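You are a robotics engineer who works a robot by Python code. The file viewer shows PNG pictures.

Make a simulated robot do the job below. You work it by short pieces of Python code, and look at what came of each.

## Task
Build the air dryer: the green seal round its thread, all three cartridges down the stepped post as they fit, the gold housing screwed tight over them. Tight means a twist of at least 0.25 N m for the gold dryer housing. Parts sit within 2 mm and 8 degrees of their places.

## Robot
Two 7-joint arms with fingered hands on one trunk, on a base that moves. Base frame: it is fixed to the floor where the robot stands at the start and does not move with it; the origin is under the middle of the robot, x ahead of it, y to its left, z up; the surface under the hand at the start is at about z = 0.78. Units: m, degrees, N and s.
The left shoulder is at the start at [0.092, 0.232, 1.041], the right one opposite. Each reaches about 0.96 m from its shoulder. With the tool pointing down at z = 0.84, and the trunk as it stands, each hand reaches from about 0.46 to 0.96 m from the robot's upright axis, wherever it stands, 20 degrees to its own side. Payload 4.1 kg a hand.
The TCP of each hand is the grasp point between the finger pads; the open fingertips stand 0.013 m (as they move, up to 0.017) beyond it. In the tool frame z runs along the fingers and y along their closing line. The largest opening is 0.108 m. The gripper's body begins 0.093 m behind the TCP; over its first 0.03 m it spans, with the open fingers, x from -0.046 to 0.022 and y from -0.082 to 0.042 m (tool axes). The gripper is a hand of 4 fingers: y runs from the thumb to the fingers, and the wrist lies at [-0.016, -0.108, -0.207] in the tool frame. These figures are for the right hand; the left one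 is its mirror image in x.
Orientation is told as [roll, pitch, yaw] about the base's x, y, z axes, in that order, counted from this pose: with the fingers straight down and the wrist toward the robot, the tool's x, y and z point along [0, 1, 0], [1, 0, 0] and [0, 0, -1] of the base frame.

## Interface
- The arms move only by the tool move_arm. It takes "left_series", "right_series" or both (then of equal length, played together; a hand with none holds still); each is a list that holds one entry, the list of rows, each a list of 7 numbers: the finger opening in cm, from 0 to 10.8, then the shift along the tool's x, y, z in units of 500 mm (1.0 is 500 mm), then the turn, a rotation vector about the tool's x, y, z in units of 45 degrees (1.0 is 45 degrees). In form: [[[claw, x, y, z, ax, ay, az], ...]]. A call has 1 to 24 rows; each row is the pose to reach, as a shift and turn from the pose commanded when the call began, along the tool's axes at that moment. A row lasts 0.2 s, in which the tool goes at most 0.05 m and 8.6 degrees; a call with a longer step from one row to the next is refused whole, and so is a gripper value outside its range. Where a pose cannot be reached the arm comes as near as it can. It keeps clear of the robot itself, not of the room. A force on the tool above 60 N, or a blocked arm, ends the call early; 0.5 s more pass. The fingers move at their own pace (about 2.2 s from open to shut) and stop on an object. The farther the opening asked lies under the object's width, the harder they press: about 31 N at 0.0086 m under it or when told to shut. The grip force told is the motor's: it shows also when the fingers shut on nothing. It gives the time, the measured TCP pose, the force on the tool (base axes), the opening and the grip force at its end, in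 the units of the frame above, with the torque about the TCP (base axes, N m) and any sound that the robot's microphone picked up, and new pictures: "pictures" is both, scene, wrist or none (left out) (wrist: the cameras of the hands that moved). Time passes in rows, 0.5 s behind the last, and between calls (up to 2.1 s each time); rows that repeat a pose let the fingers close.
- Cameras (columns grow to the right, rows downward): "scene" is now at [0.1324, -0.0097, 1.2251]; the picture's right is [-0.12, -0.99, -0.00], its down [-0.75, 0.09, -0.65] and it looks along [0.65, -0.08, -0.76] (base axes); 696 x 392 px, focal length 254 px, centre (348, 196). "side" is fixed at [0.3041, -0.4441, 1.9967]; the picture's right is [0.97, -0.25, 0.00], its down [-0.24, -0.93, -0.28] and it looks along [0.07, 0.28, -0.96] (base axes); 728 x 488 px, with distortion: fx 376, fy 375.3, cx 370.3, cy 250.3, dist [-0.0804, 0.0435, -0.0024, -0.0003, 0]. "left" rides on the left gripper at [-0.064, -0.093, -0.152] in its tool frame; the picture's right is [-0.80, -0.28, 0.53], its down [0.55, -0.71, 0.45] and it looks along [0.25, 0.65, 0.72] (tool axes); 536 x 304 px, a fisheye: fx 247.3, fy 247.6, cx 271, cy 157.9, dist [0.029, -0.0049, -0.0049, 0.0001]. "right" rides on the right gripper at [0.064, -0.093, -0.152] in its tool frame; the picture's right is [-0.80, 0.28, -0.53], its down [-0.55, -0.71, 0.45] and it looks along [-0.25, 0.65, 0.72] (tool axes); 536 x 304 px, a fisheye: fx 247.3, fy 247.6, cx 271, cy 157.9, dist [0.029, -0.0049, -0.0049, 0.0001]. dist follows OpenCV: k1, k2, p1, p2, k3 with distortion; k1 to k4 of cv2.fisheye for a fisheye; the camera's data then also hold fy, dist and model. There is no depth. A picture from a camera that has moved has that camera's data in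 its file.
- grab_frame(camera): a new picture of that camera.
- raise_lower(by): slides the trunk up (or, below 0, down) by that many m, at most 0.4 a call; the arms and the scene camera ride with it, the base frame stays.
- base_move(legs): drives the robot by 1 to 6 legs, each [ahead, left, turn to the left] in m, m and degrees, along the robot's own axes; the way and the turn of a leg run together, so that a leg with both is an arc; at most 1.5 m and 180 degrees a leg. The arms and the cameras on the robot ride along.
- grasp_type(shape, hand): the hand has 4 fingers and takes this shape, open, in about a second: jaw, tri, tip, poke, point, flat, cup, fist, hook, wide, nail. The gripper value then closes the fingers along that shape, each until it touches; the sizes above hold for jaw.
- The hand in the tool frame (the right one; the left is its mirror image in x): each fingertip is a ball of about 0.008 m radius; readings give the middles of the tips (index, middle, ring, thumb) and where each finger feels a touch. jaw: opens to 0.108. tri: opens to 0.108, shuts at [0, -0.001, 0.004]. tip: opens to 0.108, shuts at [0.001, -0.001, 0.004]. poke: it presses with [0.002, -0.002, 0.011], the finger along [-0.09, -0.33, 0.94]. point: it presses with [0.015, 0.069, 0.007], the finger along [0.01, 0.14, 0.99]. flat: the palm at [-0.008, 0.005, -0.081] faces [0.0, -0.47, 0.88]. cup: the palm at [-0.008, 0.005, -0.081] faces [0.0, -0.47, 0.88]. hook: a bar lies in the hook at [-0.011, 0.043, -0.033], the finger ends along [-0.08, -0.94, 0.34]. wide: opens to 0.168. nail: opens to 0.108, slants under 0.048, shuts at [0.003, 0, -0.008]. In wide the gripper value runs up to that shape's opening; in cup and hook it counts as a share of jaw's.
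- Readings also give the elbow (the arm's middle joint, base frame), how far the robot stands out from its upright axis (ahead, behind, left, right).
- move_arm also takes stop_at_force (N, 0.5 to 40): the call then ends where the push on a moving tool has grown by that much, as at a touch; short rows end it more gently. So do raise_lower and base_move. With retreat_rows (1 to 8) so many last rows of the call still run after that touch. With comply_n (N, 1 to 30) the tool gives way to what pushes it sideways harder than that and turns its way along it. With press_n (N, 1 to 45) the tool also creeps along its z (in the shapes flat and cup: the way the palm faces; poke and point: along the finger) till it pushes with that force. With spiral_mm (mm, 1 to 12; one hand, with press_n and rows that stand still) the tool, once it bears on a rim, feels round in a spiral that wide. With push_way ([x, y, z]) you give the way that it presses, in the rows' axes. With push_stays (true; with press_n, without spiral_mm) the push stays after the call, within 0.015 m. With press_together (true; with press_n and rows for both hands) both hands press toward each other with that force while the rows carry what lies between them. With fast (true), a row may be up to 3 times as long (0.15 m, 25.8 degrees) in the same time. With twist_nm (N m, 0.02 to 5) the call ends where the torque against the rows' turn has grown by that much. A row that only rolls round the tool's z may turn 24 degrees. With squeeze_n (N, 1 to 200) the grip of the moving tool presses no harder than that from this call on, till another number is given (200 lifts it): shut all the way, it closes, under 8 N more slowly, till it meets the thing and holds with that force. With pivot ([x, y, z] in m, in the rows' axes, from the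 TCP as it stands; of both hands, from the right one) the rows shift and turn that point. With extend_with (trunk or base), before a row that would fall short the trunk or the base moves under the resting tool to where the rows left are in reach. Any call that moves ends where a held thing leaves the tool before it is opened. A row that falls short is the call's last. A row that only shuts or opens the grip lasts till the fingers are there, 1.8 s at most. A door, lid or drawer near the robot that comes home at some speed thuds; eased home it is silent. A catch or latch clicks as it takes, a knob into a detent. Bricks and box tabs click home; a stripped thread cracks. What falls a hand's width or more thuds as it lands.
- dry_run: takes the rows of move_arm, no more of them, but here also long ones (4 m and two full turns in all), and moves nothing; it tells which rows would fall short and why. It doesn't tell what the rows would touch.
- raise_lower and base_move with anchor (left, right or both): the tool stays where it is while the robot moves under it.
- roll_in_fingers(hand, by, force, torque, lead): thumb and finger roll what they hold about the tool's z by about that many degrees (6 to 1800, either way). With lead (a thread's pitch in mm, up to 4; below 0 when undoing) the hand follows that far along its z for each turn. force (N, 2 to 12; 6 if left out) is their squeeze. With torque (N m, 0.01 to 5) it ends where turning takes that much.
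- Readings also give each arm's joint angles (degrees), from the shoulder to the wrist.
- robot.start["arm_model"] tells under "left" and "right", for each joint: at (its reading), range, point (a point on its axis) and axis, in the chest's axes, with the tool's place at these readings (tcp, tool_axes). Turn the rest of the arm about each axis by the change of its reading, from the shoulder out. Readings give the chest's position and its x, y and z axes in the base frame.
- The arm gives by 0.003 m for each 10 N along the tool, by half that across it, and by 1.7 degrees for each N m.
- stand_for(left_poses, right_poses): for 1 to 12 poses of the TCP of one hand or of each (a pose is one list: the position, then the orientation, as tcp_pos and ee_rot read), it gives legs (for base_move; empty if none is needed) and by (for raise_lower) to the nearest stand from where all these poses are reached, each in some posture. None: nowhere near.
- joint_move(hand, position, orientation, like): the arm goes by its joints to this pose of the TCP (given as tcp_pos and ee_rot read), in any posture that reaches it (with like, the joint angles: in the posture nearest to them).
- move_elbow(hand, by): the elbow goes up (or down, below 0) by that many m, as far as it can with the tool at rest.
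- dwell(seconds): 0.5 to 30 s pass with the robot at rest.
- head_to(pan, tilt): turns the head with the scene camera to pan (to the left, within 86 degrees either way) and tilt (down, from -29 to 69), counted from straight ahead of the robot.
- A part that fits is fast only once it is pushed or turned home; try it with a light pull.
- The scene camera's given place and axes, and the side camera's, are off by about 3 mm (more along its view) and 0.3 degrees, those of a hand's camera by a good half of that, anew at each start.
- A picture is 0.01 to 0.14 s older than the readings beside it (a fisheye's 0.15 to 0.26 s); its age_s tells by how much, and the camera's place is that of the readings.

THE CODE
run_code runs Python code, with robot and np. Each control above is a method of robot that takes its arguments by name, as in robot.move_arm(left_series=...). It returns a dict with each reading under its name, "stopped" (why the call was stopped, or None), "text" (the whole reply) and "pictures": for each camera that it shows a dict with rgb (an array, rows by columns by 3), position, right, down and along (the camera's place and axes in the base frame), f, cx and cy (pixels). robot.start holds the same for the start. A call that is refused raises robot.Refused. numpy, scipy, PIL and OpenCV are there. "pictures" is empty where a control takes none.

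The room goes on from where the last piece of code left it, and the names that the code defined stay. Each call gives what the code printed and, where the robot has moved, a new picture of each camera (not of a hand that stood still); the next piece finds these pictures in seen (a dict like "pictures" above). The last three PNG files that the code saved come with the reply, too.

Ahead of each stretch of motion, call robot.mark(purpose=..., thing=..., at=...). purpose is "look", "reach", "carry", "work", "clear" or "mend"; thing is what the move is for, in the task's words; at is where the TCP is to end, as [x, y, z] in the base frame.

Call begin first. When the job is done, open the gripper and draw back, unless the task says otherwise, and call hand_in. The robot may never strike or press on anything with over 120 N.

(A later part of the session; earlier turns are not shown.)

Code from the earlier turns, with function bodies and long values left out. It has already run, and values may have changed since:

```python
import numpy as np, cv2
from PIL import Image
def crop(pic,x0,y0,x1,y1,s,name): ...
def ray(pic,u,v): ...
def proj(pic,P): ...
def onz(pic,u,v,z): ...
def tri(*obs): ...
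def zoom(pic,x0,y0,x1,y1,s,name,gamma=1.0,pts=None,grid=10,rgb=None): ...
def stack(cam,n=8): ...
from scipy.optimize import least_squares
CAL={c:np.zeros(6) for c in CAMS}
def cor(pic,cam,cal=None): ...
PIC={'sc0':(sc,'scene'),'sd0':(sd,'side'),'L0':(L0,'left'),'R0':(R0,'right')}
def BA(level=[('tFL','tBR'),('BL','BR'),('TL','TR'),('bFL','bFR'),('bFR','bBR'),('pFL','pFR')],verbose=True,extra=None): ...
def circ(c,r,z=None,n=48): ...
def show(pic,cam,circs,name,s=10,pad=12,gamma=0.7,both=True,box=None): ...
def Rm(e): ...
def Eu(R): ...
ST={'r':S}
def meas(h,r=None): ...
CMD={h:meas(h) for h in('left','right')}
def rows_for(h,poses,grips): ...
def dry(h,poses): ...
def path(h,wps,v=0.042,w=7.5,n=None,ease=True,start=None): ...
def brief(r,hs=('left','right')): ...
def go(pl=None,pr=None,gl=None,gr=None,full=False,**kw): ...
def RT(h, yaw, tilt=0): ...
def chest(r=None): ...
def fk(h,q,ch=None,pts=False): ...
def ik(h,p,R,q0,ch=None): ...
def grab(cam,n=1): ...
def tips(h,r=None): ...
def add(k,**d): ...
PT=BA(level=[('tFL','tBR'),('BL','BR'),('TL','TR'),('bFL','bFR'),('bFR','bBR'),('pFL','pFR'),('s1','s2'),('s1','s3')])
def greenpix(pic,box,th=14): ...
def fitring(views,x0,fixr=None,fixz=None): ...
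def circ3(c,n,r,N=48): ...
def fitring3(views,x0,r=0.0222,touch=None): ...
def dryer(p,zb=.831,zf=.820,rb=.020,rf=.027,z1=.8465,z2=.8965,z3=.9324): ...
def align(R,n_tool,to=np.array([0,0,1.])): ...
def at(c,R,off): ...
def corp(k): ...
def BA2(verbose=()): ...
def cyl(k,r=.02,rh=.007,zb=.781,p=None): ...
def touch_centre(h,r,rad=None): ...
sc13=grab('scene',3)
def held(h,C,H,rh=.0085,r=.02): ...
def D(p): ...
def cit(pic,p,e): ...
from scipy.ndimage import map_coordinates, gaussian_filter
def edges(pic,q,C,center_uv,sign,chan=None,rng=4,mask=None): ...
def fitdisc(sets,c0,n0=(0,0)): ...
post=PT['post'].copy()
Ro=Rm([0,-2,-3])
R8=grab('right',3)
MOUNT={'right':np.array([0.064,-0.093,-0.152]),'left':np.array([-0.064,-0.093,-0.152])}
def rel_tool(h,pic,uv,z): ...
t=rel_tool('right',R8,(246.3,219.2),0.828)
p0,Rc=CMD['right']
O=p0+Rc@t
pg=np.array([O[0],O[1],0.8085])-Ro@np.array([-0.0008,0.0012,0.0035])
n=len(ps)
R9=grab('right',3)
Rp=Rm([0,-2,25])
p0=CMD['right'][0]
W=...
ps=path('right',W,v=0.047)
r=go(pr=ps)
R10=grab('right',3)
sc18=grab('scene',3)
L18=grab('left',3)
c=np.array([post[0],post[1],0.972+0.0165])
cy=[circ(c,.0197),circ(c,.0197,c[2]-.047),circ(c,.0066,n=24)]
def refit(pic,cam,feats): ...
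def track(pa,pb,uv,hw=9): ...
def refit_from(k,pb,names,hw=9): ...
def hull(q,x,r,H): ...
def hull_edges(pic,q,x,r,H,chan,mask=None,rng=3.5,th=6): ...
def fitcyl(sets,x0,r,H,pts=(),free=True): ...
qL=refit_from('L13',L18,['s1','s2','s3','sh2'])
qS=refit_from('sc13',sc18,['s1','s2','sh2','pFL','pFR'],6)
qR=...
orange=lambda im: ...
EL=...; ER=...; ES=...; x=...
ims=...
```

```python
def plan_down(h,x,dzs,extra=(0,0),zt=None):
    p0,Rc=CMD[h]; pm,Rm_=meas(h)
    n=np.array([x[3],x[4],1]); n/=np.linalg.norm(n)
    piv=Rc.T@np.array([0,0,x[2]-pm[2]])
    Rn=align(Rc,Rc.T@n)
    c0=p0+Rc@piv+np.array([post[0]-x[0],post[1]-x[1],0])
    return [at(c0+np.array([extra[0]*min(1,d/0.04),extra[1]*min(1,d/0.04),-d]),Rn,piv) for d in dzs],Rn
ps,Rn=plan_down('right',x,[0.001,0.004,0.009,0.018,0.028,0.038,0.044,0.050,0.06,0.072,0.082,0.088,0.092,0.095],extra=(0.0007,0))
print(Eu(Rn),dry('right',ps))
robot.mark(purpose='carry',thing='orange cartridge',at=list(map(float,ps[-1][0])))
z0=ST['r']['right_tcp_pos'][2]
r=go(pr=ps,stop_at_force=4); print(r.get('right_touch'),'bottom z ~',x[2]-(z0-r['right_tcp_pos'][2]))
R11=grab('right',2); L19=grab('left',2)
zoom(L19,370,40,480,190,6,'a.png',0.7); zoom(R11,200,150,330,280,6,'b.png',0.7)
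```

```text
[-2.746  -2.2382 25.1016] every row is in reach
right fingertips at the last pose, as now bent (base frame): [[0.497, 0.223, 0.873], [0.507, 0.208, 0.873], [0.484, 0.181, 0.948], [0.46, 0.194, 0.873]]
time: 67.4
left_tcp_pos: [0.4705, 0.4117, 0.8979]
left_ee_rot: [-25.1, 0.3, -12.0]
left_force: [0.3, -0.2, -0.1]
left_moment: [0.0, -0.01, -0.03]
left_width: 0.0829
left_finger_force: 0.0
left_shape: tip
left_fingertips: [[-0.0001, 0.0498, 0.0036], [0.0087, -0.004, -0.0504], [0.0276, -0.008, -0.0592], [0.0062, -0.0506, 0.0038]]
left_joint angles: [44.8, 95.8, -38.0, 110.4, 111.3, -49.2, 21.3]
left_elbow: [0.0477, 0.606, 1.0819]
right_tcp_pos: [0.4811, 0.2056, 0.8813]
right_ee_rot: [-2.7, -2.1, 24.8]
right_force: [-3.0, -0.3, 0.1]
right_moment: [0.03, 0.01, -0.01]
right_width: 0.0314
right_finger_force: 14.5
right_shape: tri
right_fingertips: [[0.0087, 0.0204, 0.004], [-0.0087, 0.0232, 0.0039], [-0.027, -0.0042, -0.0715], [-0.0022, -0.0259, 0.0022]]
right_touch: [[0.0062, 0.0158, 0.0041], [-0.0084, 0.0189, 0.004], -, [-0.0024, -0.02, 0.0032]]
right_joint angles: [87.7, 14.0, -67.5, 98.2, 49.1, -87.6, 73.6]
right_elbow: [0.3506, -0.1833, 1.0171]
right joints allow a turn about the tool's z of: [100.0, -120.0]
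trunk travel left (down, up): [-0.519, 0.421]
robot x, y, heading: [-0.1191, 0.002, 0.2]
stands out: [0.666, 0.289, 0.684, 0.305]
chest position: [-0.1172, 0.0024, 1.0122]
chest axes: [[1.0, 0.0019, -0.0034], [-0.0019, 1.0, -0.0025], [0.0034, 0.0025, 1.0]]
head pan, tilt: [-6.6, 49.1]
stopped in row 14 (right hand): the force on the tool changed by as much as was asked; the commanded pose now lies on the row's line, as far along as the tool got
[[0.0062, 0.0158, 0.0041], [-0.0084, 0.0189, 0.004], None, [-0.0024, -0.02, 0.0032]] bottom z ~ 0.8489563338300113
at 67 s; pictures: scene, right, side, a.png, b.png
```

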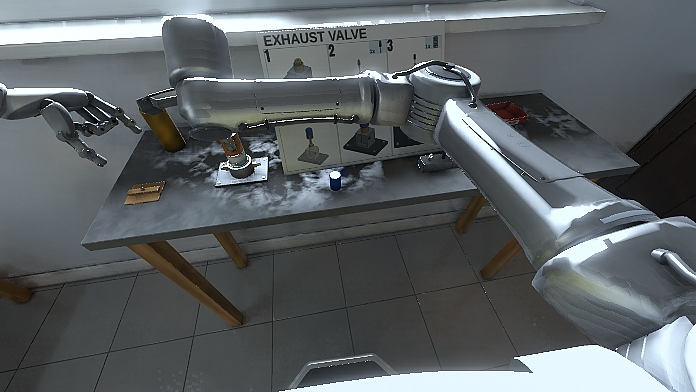

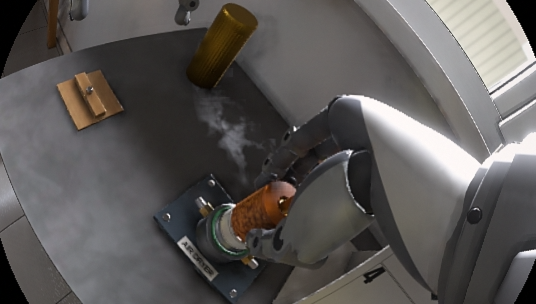

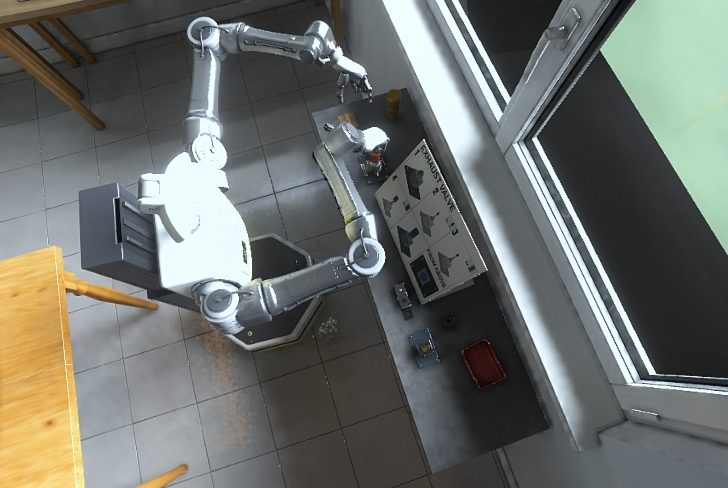

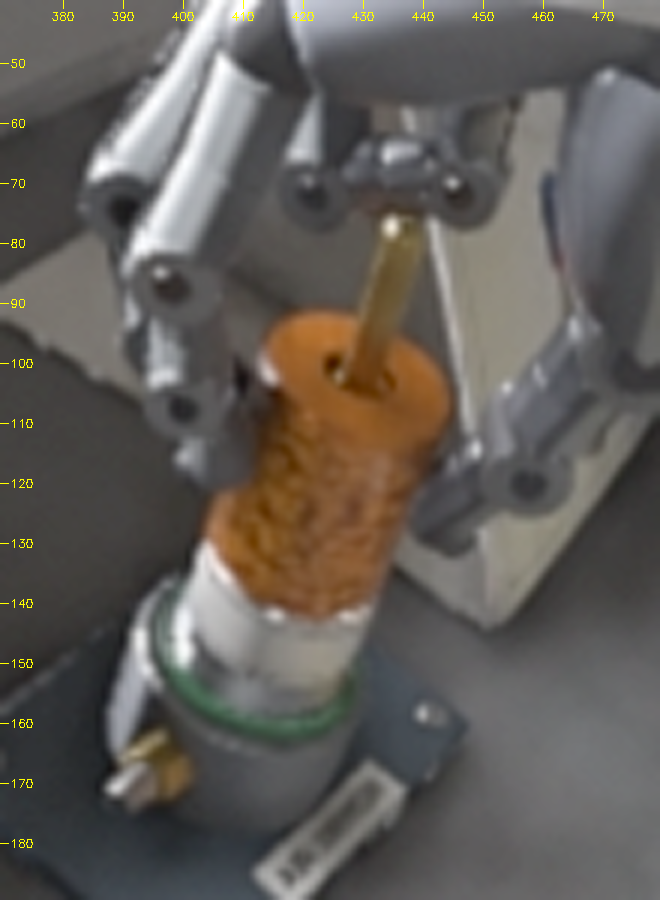

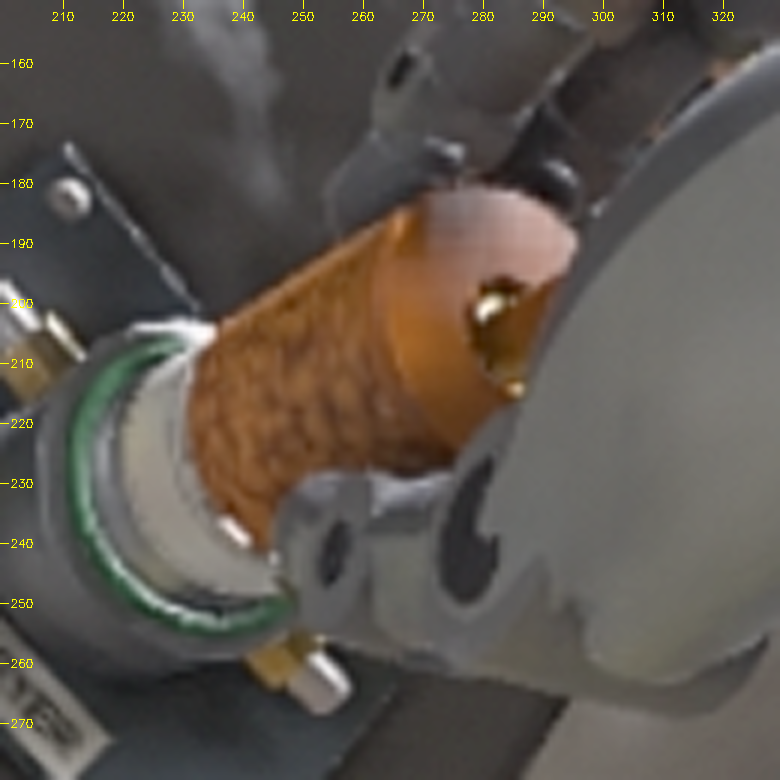

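```python
p0,Rc=CMD['right']
robot.mark(purpose='clear',thing='orange cartridge',at=list(map(float,p0+[-0.004,-0.015,0.082])))
ps=[(p0,Rc),(p0+[-0.001,0,0.004],Rc),(p0+[-0.001,0,0.016],Rc),(p0+[-0.001,0,0.04],Rc),(p0+[-0.001,-0.003,0.065],Rc),(p0+[-0.004,-0.015,0.082],Rc)]
r=go(pr=ps,gr=[5.0,5.6,6.0,6.2,6.2,6.2])
b=PT['black']; Rb=Rm([0,-2,0])
W=[((0.452,0.10,0.972),Rm([-2,-2,22])),((0.44,-0.15,0.972),Rm([0,-2,14])),((0.485,-0.355,0.95),Rm([0,-2,4])),((0.56,-0.39,0.895),Rb),((b[0]-0.001,b[1],0.845),Rb)]
ps=path('right',W,v=0.047); print(len(ps),dry('right',ps))
robot.mark(purpose='reach',thing='black cartridge',at=list(map(float,ps[-1][0])))
r=go(pr=ps,gr=6.2)
R12=grab('right',3); L20=grab('left',3)
show(R12,'right',cyl('black',rh=.0048),'a.png',s=8,pad=16,gamma=0.5)
show(L20,'left',[circ(post,.0197,.8965),circ(post,.0197,.849),circ(post,.004,.9314,16)],'b.png',s=8,pad=14)
```

```text
t 70.1 stopped: None
  right [0.4786, 0.1902, 0.9631] [-2.5, -2.1, 24.8] F [0.4, -0.4, -0.9] M [0.0, 0.0, -0.03] w 0.0602 gf 0.1
18 every row is in reach
right fingertips at the last pose, as now bent (base frame): [[0.611, -0.38, 0.841], [0.612, -0.398, 0.841], [0.563, -0.416, 0.903], [0.535, -0.393, 0.839]]
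t 74.8 stopped: None
  right [0.5737, -0.3903, 0.8463] [0.2, -2.1, 0.0] F [-0.5, 0.7, -0.4] M [-0.02, 0.0, 0.01] w 0.0603 gf 0.0
at 75 s; pictures: scene, right, side, a.png, b.png
```

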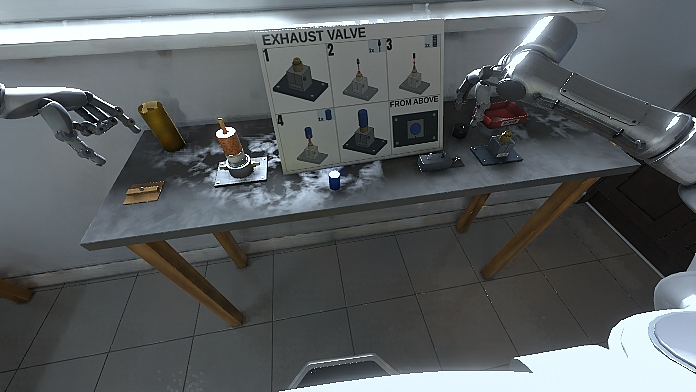

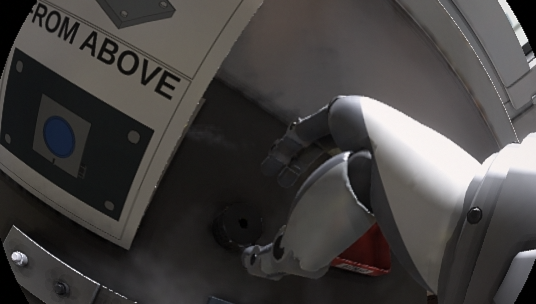

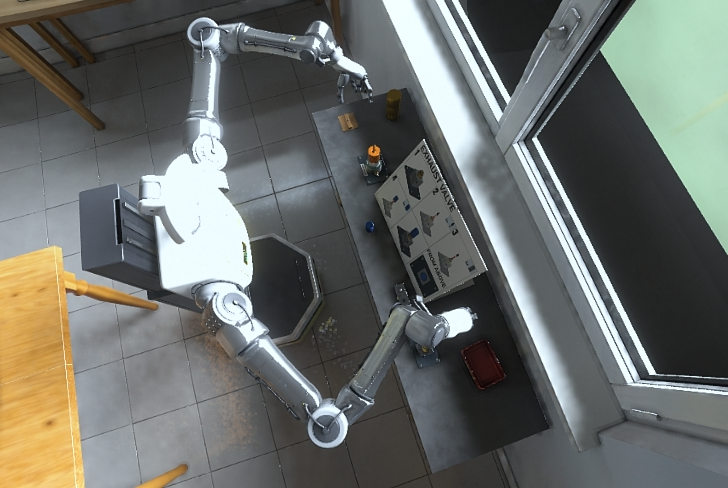

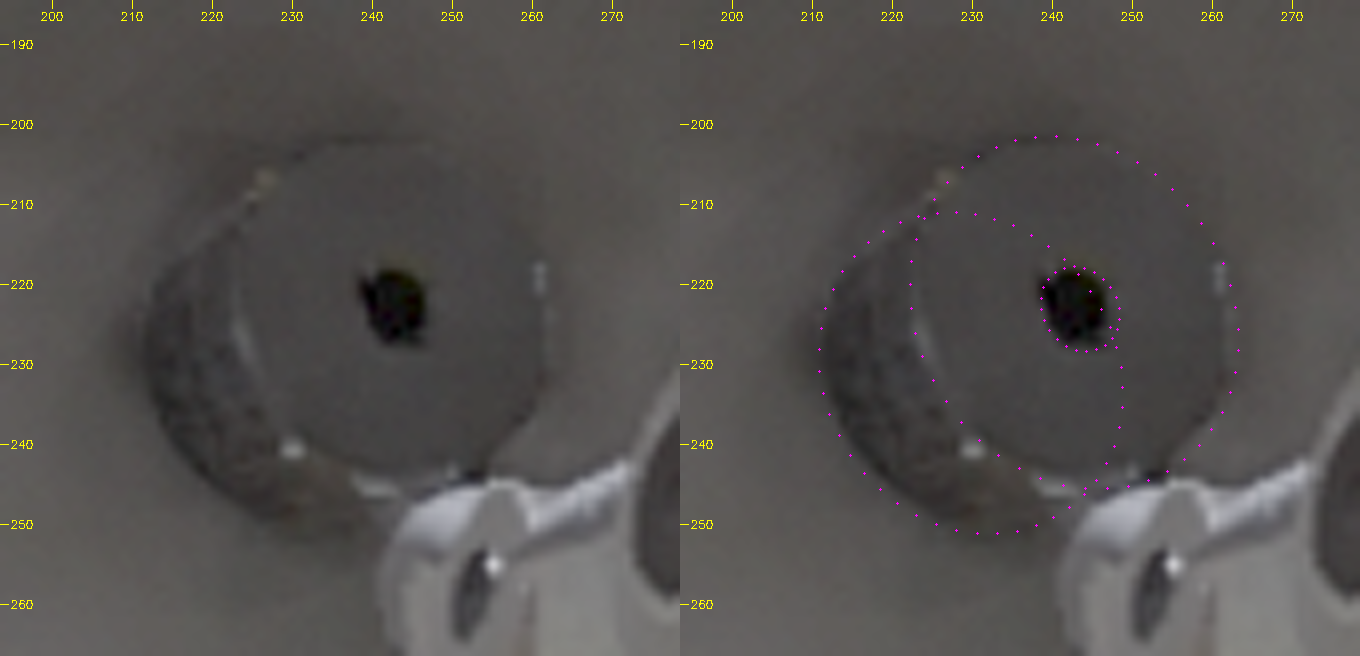

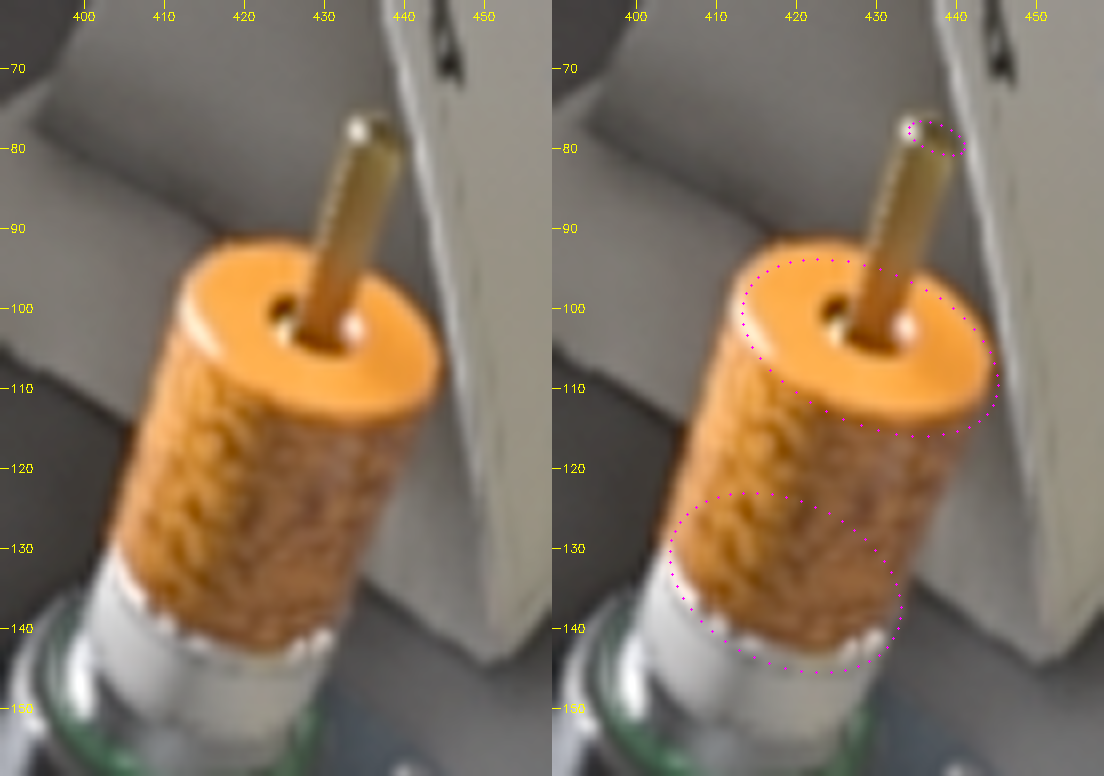

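```python
t=rel_tool('right',R12,(243,222.8),0.8088); p0,Rc=CMD['right']; O=p0+Rc@t; print(t,O)
pg=np.array([O[0],O[1]-0.0005,O[2]-0.012])-Rb@np.array([-0.0008,0.0008,0.0035])
robot.mark(purpose='reach',thing='black cartridge',at=list(map(float,pg)))
ps=path('right',[(pg,Rb)],v=0.018); n=len(ps)
r=go(pr=ps+[ps[-1]]*2,gr=list(np.linspace(6.0,5.6,n))+[2.0,2.0],squeeze_n=14)
print(r.get('right_touch'),r['right_fingertips'],r.get('right_mean force'),touch_centre('right',r))
R13=grab('right',3)
show(R13,'right',cyl('black',rh=.0048),'a.png',s=8,pad=16,gamma=0.5)
```

```text
[ 0.0011 -0.0024  0.0365] [ 0.5705 -0.3884  0.8085]
t 77.7 stopped: None
  right [0.5719, -0.3871, 0.7984] [0.2, -2.1, 0.0] F [0.3, -0.5, -0.4] M [0.0, -0.02, 0.03] w 0.0354 gf 9.6
[[0.0061, 0.018, 0.003], [-0.0087, 0.0192, 0.0036], None, [-0.0034, -0.018, 0.0044]] [[0.0088, 0.0224, 0.0049], [-0.0107, 0.024, 0.0038], [-0.0262, -0.0075, -0.0678], [-0.0021, -0.025, 0.004]] [0.17, -0.53, 0.19] [-0.0027  0.0011  0.0191]
at 78 s; pictures: scene, right, side, a.png
```

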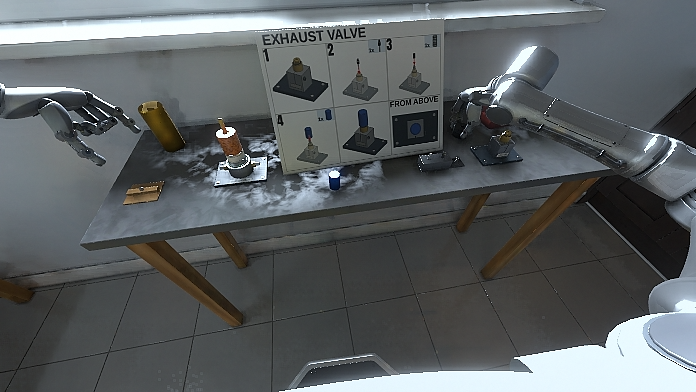

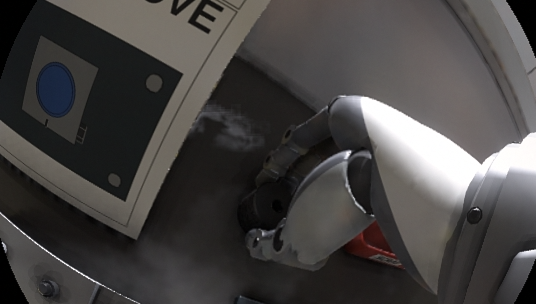

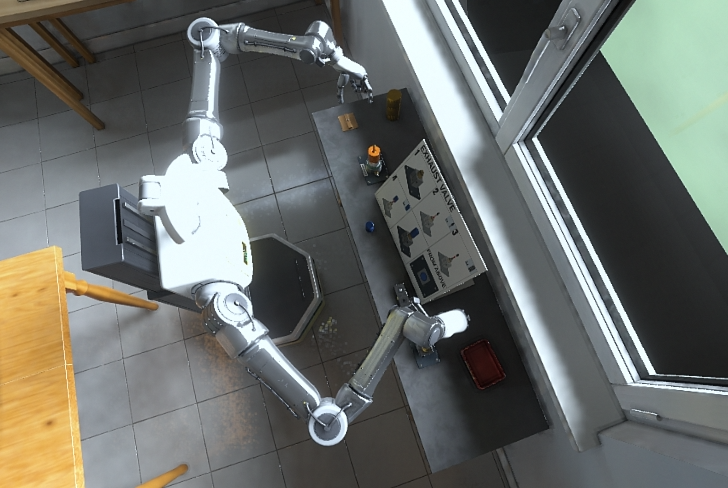

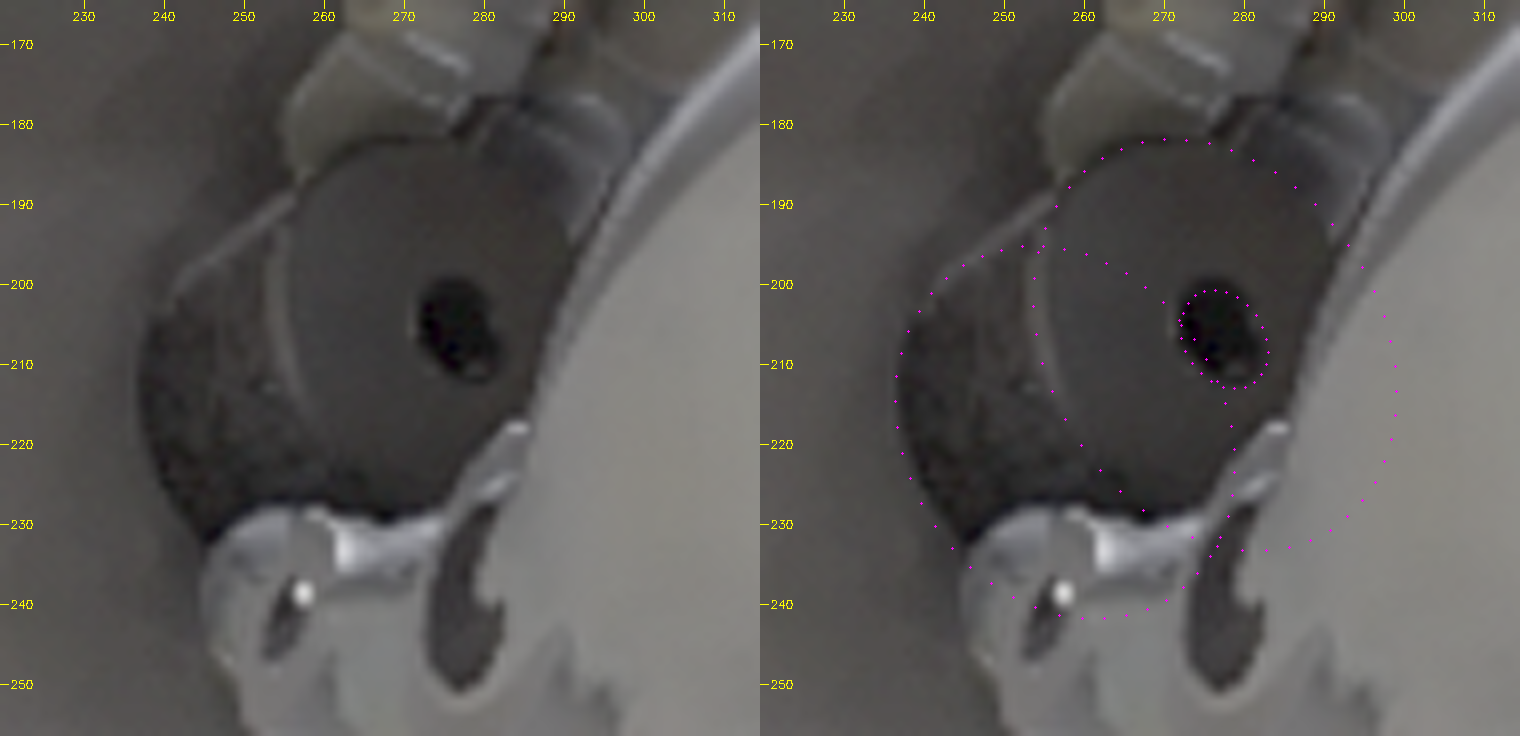

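```python
p0=CMD['right'][0]; Rp=Rm([0,-2,25])
W=[(p0+[0,0,0.04],Rb),((0.545,-0.388,0.91),Rb),((0.475,-0.34,0.955),Rm([0,-2,5])),((0.44,-0.15,0.972),Rm([0,-2,14])),((0.463,0.13,0.973),Rm([0,-2,24])),((0.4803,0.2033,0.958),Rp)]
ps=path('right',W,v=0.047); print(len(ps),dry('right',ps))
robot.mark(purpose='carry',thing='black cartridge',at=list(map(float,ps[-1][0])))
r=go(pr=ps); print(r.get('right_touch'),r['right_fingertips'])
R14=grab('right',4); sc21=grab('scene',4); L21=grab('left',4)
c=np.array([post[0],post[1],0.958+0.0105])
cy=[circ(c,.0197),circ(c,.0197,c[2]-.028),circ(c,.0048,n=24)]
show(L21,'left',cy+D(post)[:1]+[circ(post,.0197,.898)],'a.png',s=9,pad=12,gamma=.55)
show(sc21,'scene',cy+D(post)[:1]+[circ(post,.0197,.898)],'b.png',s=12,pad=12,gamma=.55)
show(R14,'right',cy+D(post)[:1]+[circ(post,.0197,.898),np.array([PT[k] for k in('s1','s2','s3','s4')])],'c.png',s=5,pad=10,gamma=.55)
```

```text
19 every row is in reach
right fingertips at the last pose, as now bent (base frame): [[0.498, 0.221, 0.954], [0.507, 0.205, 0.954], [0.484, 0.175, 1.025], [0.459, 0.191, 0.954]]
t 82.8 stopped: None
  right [0.4826, 0.2032, 0.9564] [0.1, -2.0, 25.2] F [-0.3, 0.1, 0.1] M [-0.01, -0.04, 0.02] w 0.0338 gf 9.7
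[[0.0053, 0.0184, 0.0046], [-0.0071, 0.0203, 0.0038], None, [-0.0021, -0.0189, 0.0038]] [[0.0098, 0.022, 0.0043], [-0.0092, 0.0239, 0.0031], [-0.0266, -0.0036, -0.0705], [-0.0021, -0.025, 0.004]]
at 83 s; pictures: scene, right, side, a.png, b.png, c.png
```

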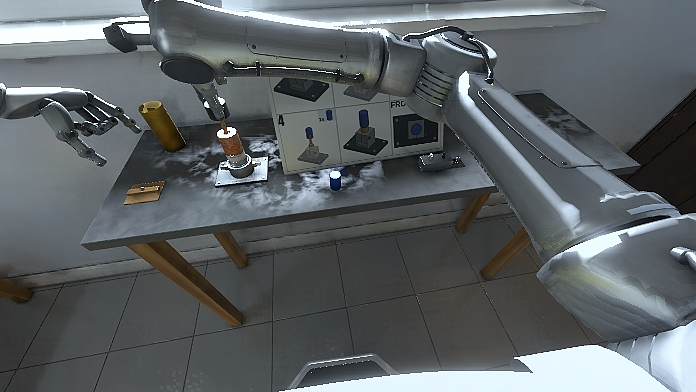

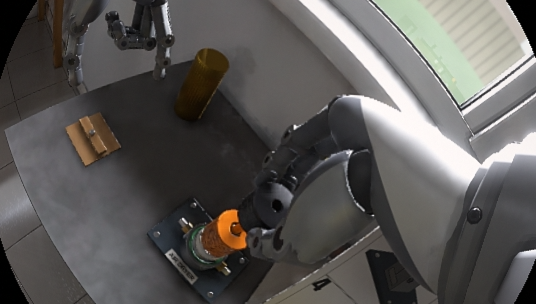

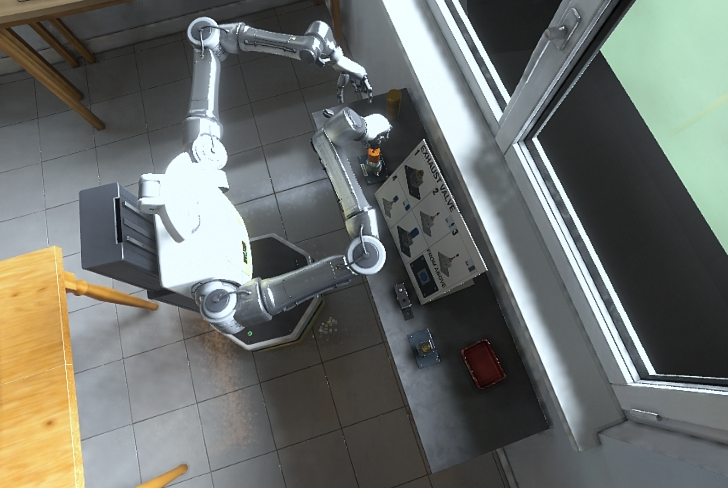

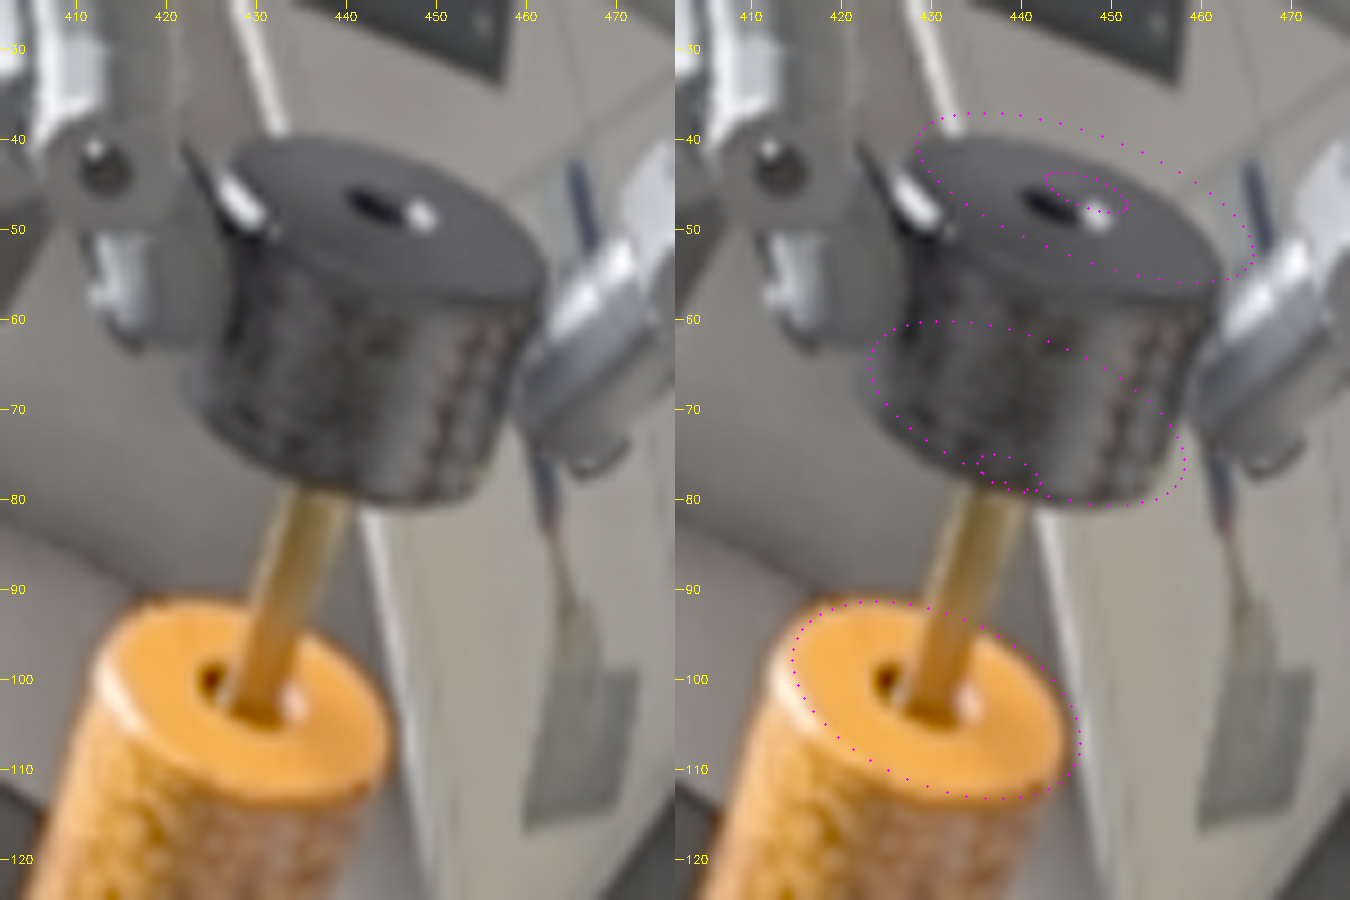

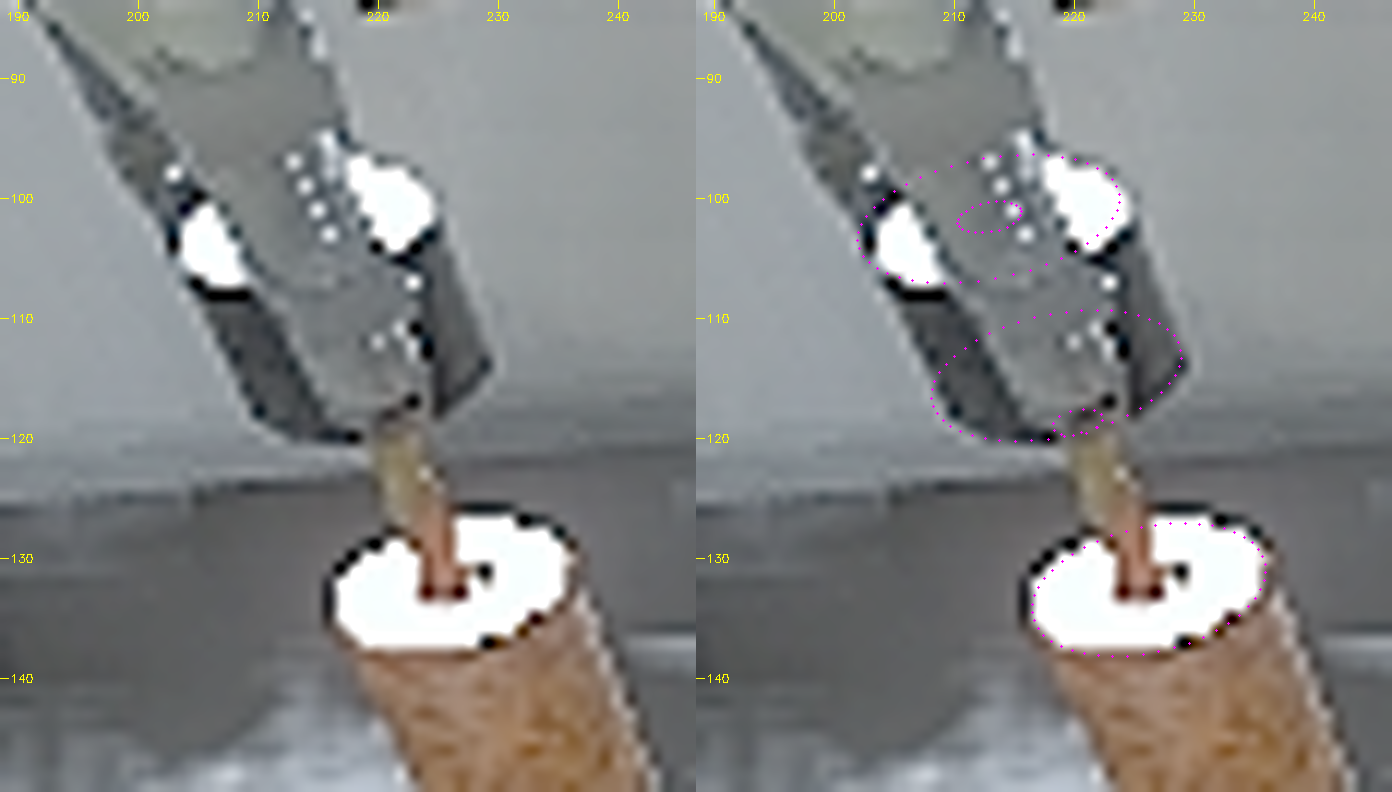

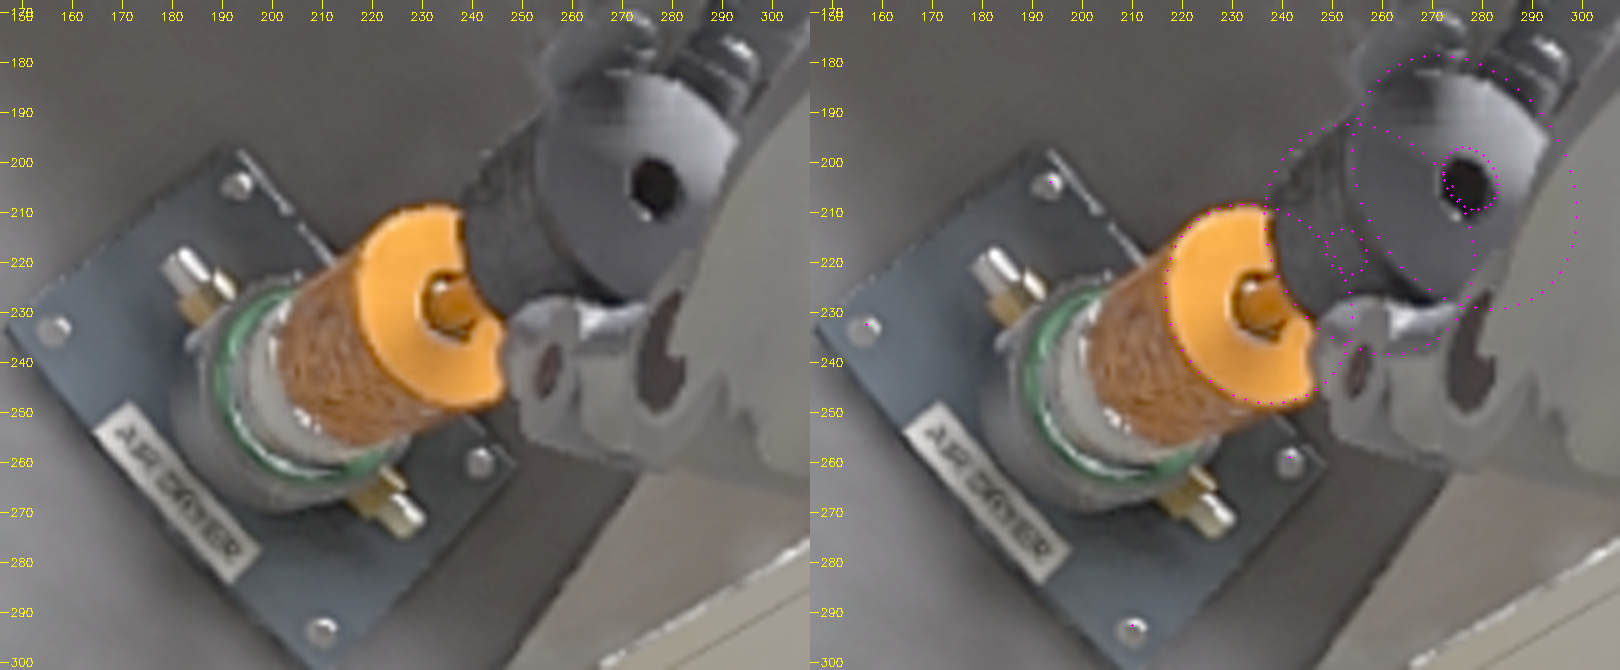

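```python
qL=refit_from('L13',L21,['s1','s2','s3','pFL','pFR'])
qS=refit_from('sc13',sc21,['s1','s2','pFL','pFR'],6)
qR=refit(R14,'right',[('s1',(156.5,233.6)),('s2',(210.2,293.7)),('s3',(193,204.6)),('s4',(241.6,259.9))])
dark=lambda im:-im.mean(2)
x=np.array([post[0],post[1],0.940,0,0])
for it in range(2):
    EL=hull_edges(L21,qL,x,.0197,.0265,dark,lambda e:not(e[0]<429 and e[1]<64) and not(e[0]>457 and 57<e[1]<73),rng=3,th=4)
    ES=hull_edges(sc21,qS,x,.0197,.0265,dark,lambda e:e[1]>104 and not(216<e[0]<225 and e[1]>115) and not(e[0]<210 and e[1]<108),rng=2,th=8)
    ER=hull_edges(R14,qR,x,.0197,.0265,dark,lambda e:(e[0]<245 and 211<e[1]<231),rng=4,th=8)
    x,e=fitcyl([(qL,EL,1),(qS,ES,0.7),(qR,ER,1)],x,.0197,.0265,pts=[(qR,(276.8,205.3),3),(qL,(444.3,47.9),2)]); print(x,e)
print('bottom-post',x[:3]-post,'tilt',np.degrees(x[3:5]))
def hp(q,x): return hull(q,x,x[5],x[6])[::3,0]
rod=lambda q:proj(q,np.concatenate([circ(post,.004,z,12) for z in(.90,.915,.9314)]))
ims=[zoom(L21,415,32,475,107,8,None,.6,pts=np.vstack([EL,rod(qL)])),zoom(sc21,195,90,245,140,12,None,.6,pts=np.vstack([ES,rod(qS)])),zoom(R14,220,175,295,250,8,None,.6,pts=np.vstack([hp(qR,x),rod(qR)]))]
Image.fromarray(np.concatenate(ims,1)).save('a.png')
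```

```text
s1 [0.25 0.  ] 0.96   s2 [0. 0.] 0.98   s3 [0.25 0.5 ] 0.89   pFL [0. 0.] 0.98   pFR [0. 0.] 0.98
   s1 [-1.  -1.5] 0.92   s2 [-0.75 -1.25] 0.96   pFL [-1.  -1.5] 0.9   pFR [-0.75 -1.25] 0.96
[0.4857 0.2007 0.9392 0.0023 0.0074 0.0197 0.0265] 0.13614243085273803
[0.4857 0.2005 0.9392 0.0047 0.012  0.0197 0.0265] 0.1491834283562587
bottom-post [ 0.0011 -0.0007  0.0079] tilt [0.2719 0.6888]
at 83 s; pictures: a.png
```

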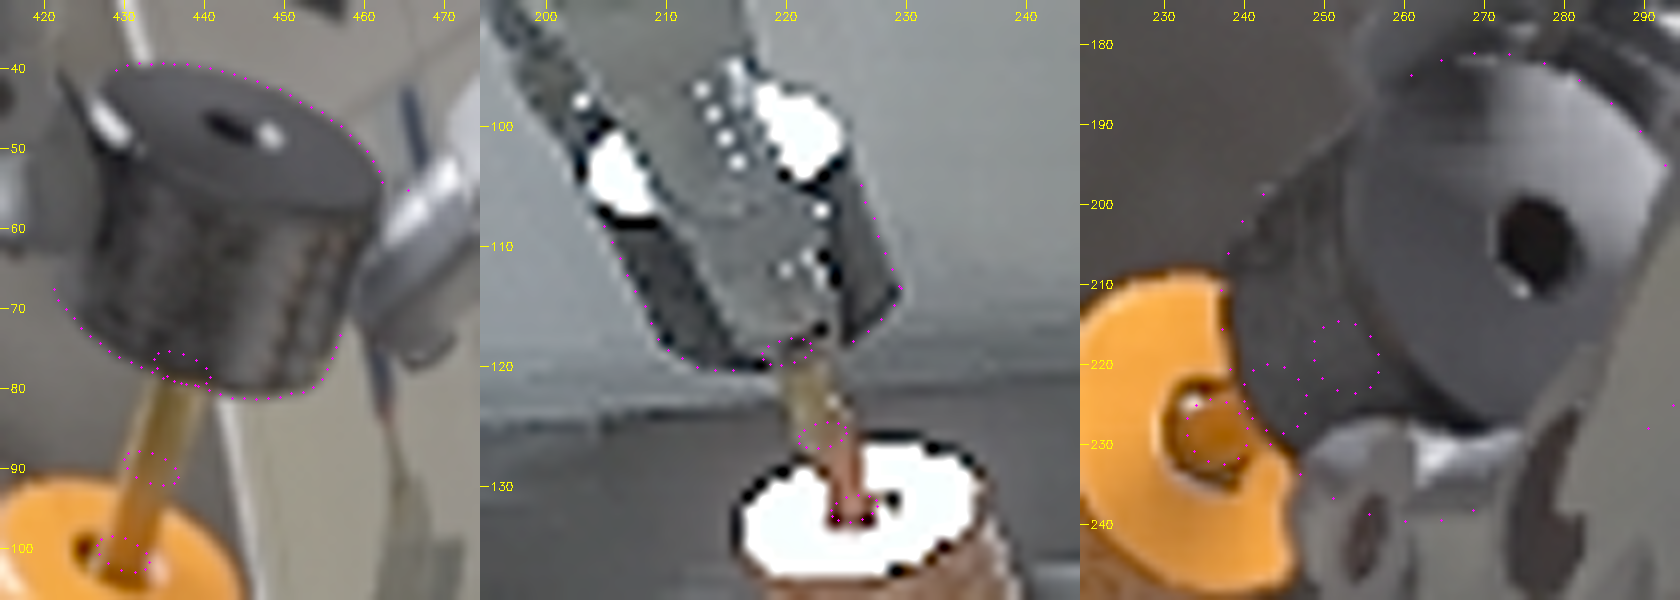

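```python
x2=x.copy(); x2[3:5]*=0.5
ps,Rn=plan_down('right',x2,[0.001,0.004,0.007,0.010,0.014,0.022,0.031,0.037,0.041,0.044,0.046])
robot.mark(purpose='carry',thing='black cartridge',at=list(map(float,ps[-1][0])))
z0=ST['r']['right_tcp_pos'][2]
r=go(pr=ps,stop_at_force=4); print(r.get('right_touch'),'bottom z ~',x[2]-(z0-r['right_tcp_pos'][2]))
R15=grab('right',2); L22=grab('left',2)
zoom(L22,370,20,480,190,6,'a.png',0.6); zoom(R15,200,150,330,280,6,'b.png',0.6)
```

```text
time: 85.9
left_tcp_pos: [0.4708, 0.4117, 0.899]
left_ee_rot: [-25.1, 0.2, -12.0]
left_force: [0.0, -0.6, -0.1]
left_moment: [-0.02, 0.01, -0.03]
left_width: 0.0829
left_finger_force: 0.1
left_shape: tip
left_fingertips: [[-0.0001, 0.0498, 0.0036], [0.0087, -0.004, -0.0504], [0.0276, -0.008, -0.0592], [0.0062, -0.0506, 0.0038]]
left_joint angles: [44.8, 95.9, -37.9, 110.4, 111.4, -49.3, 21.3]
left_elbow: [0.0494, 0.6052, 1.0837]
right_tcp_pos: [0.4799, 0.2038, 0.9168]
right_ee_rot: [0.6, -2.1, 25.2]
right_force: [0.8, -0.5, 1.6]
right_moment: [0.0, -0.01, -0.02]
right_width: 0.0346
right_finger_force: 12.8
right_shape: tri
right_fingertips: [[0.0089, 0.0216, 0.0035], [-0.0096, 0.0241, 0.0024], [-0.0266, -0.0036, -0.0705], [-0.0021, -0.025, 0.004]]
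right_touch: [[0.0069, 0.0185, 0.0038], [-0.0093, 0.0185, 0.0026], -, [-0.0029, -0.0184, 0.003]]
right_joint angles: [88.7, 15.5, -63.2, 99.2, 52.0, -88.0, 72.7]
right_elbow: [0.3544, -0.193, 1.0233]
right joints allow a turn about the tool's z of: [100.0, -120.0]
trunk travel left (down, up): [-0.519, 0.421]
robot x, y, heading: [-0.1191, 0.002, 0.2]
stands out: [0.667, 0.289, 0.684, 0.304]
chest position: [-0.1173, 0.0023, 1.0117]
chest axes: [[1.0, 0.0019, -0.0038], [-0.0019, 1.0, -0.0025], [0.0038, 0.0025, 1.0]]
head pan, tilt: [-6.6, 49.1]
stopped in row 11 (right hand): the force on the tool changed by as much as was asked; the commanded pose now lies on the row's line, as far along as the tool got
[[0.0069, 0.0185, 0.0038], [-0.0093, 0.0185, 0.0026], None, [-0.0029, -0.0184, 0.003]] bottom z ~ 0.8996141411651589
at 86 s; pictures: scene, right, side, a.png, b.png
```

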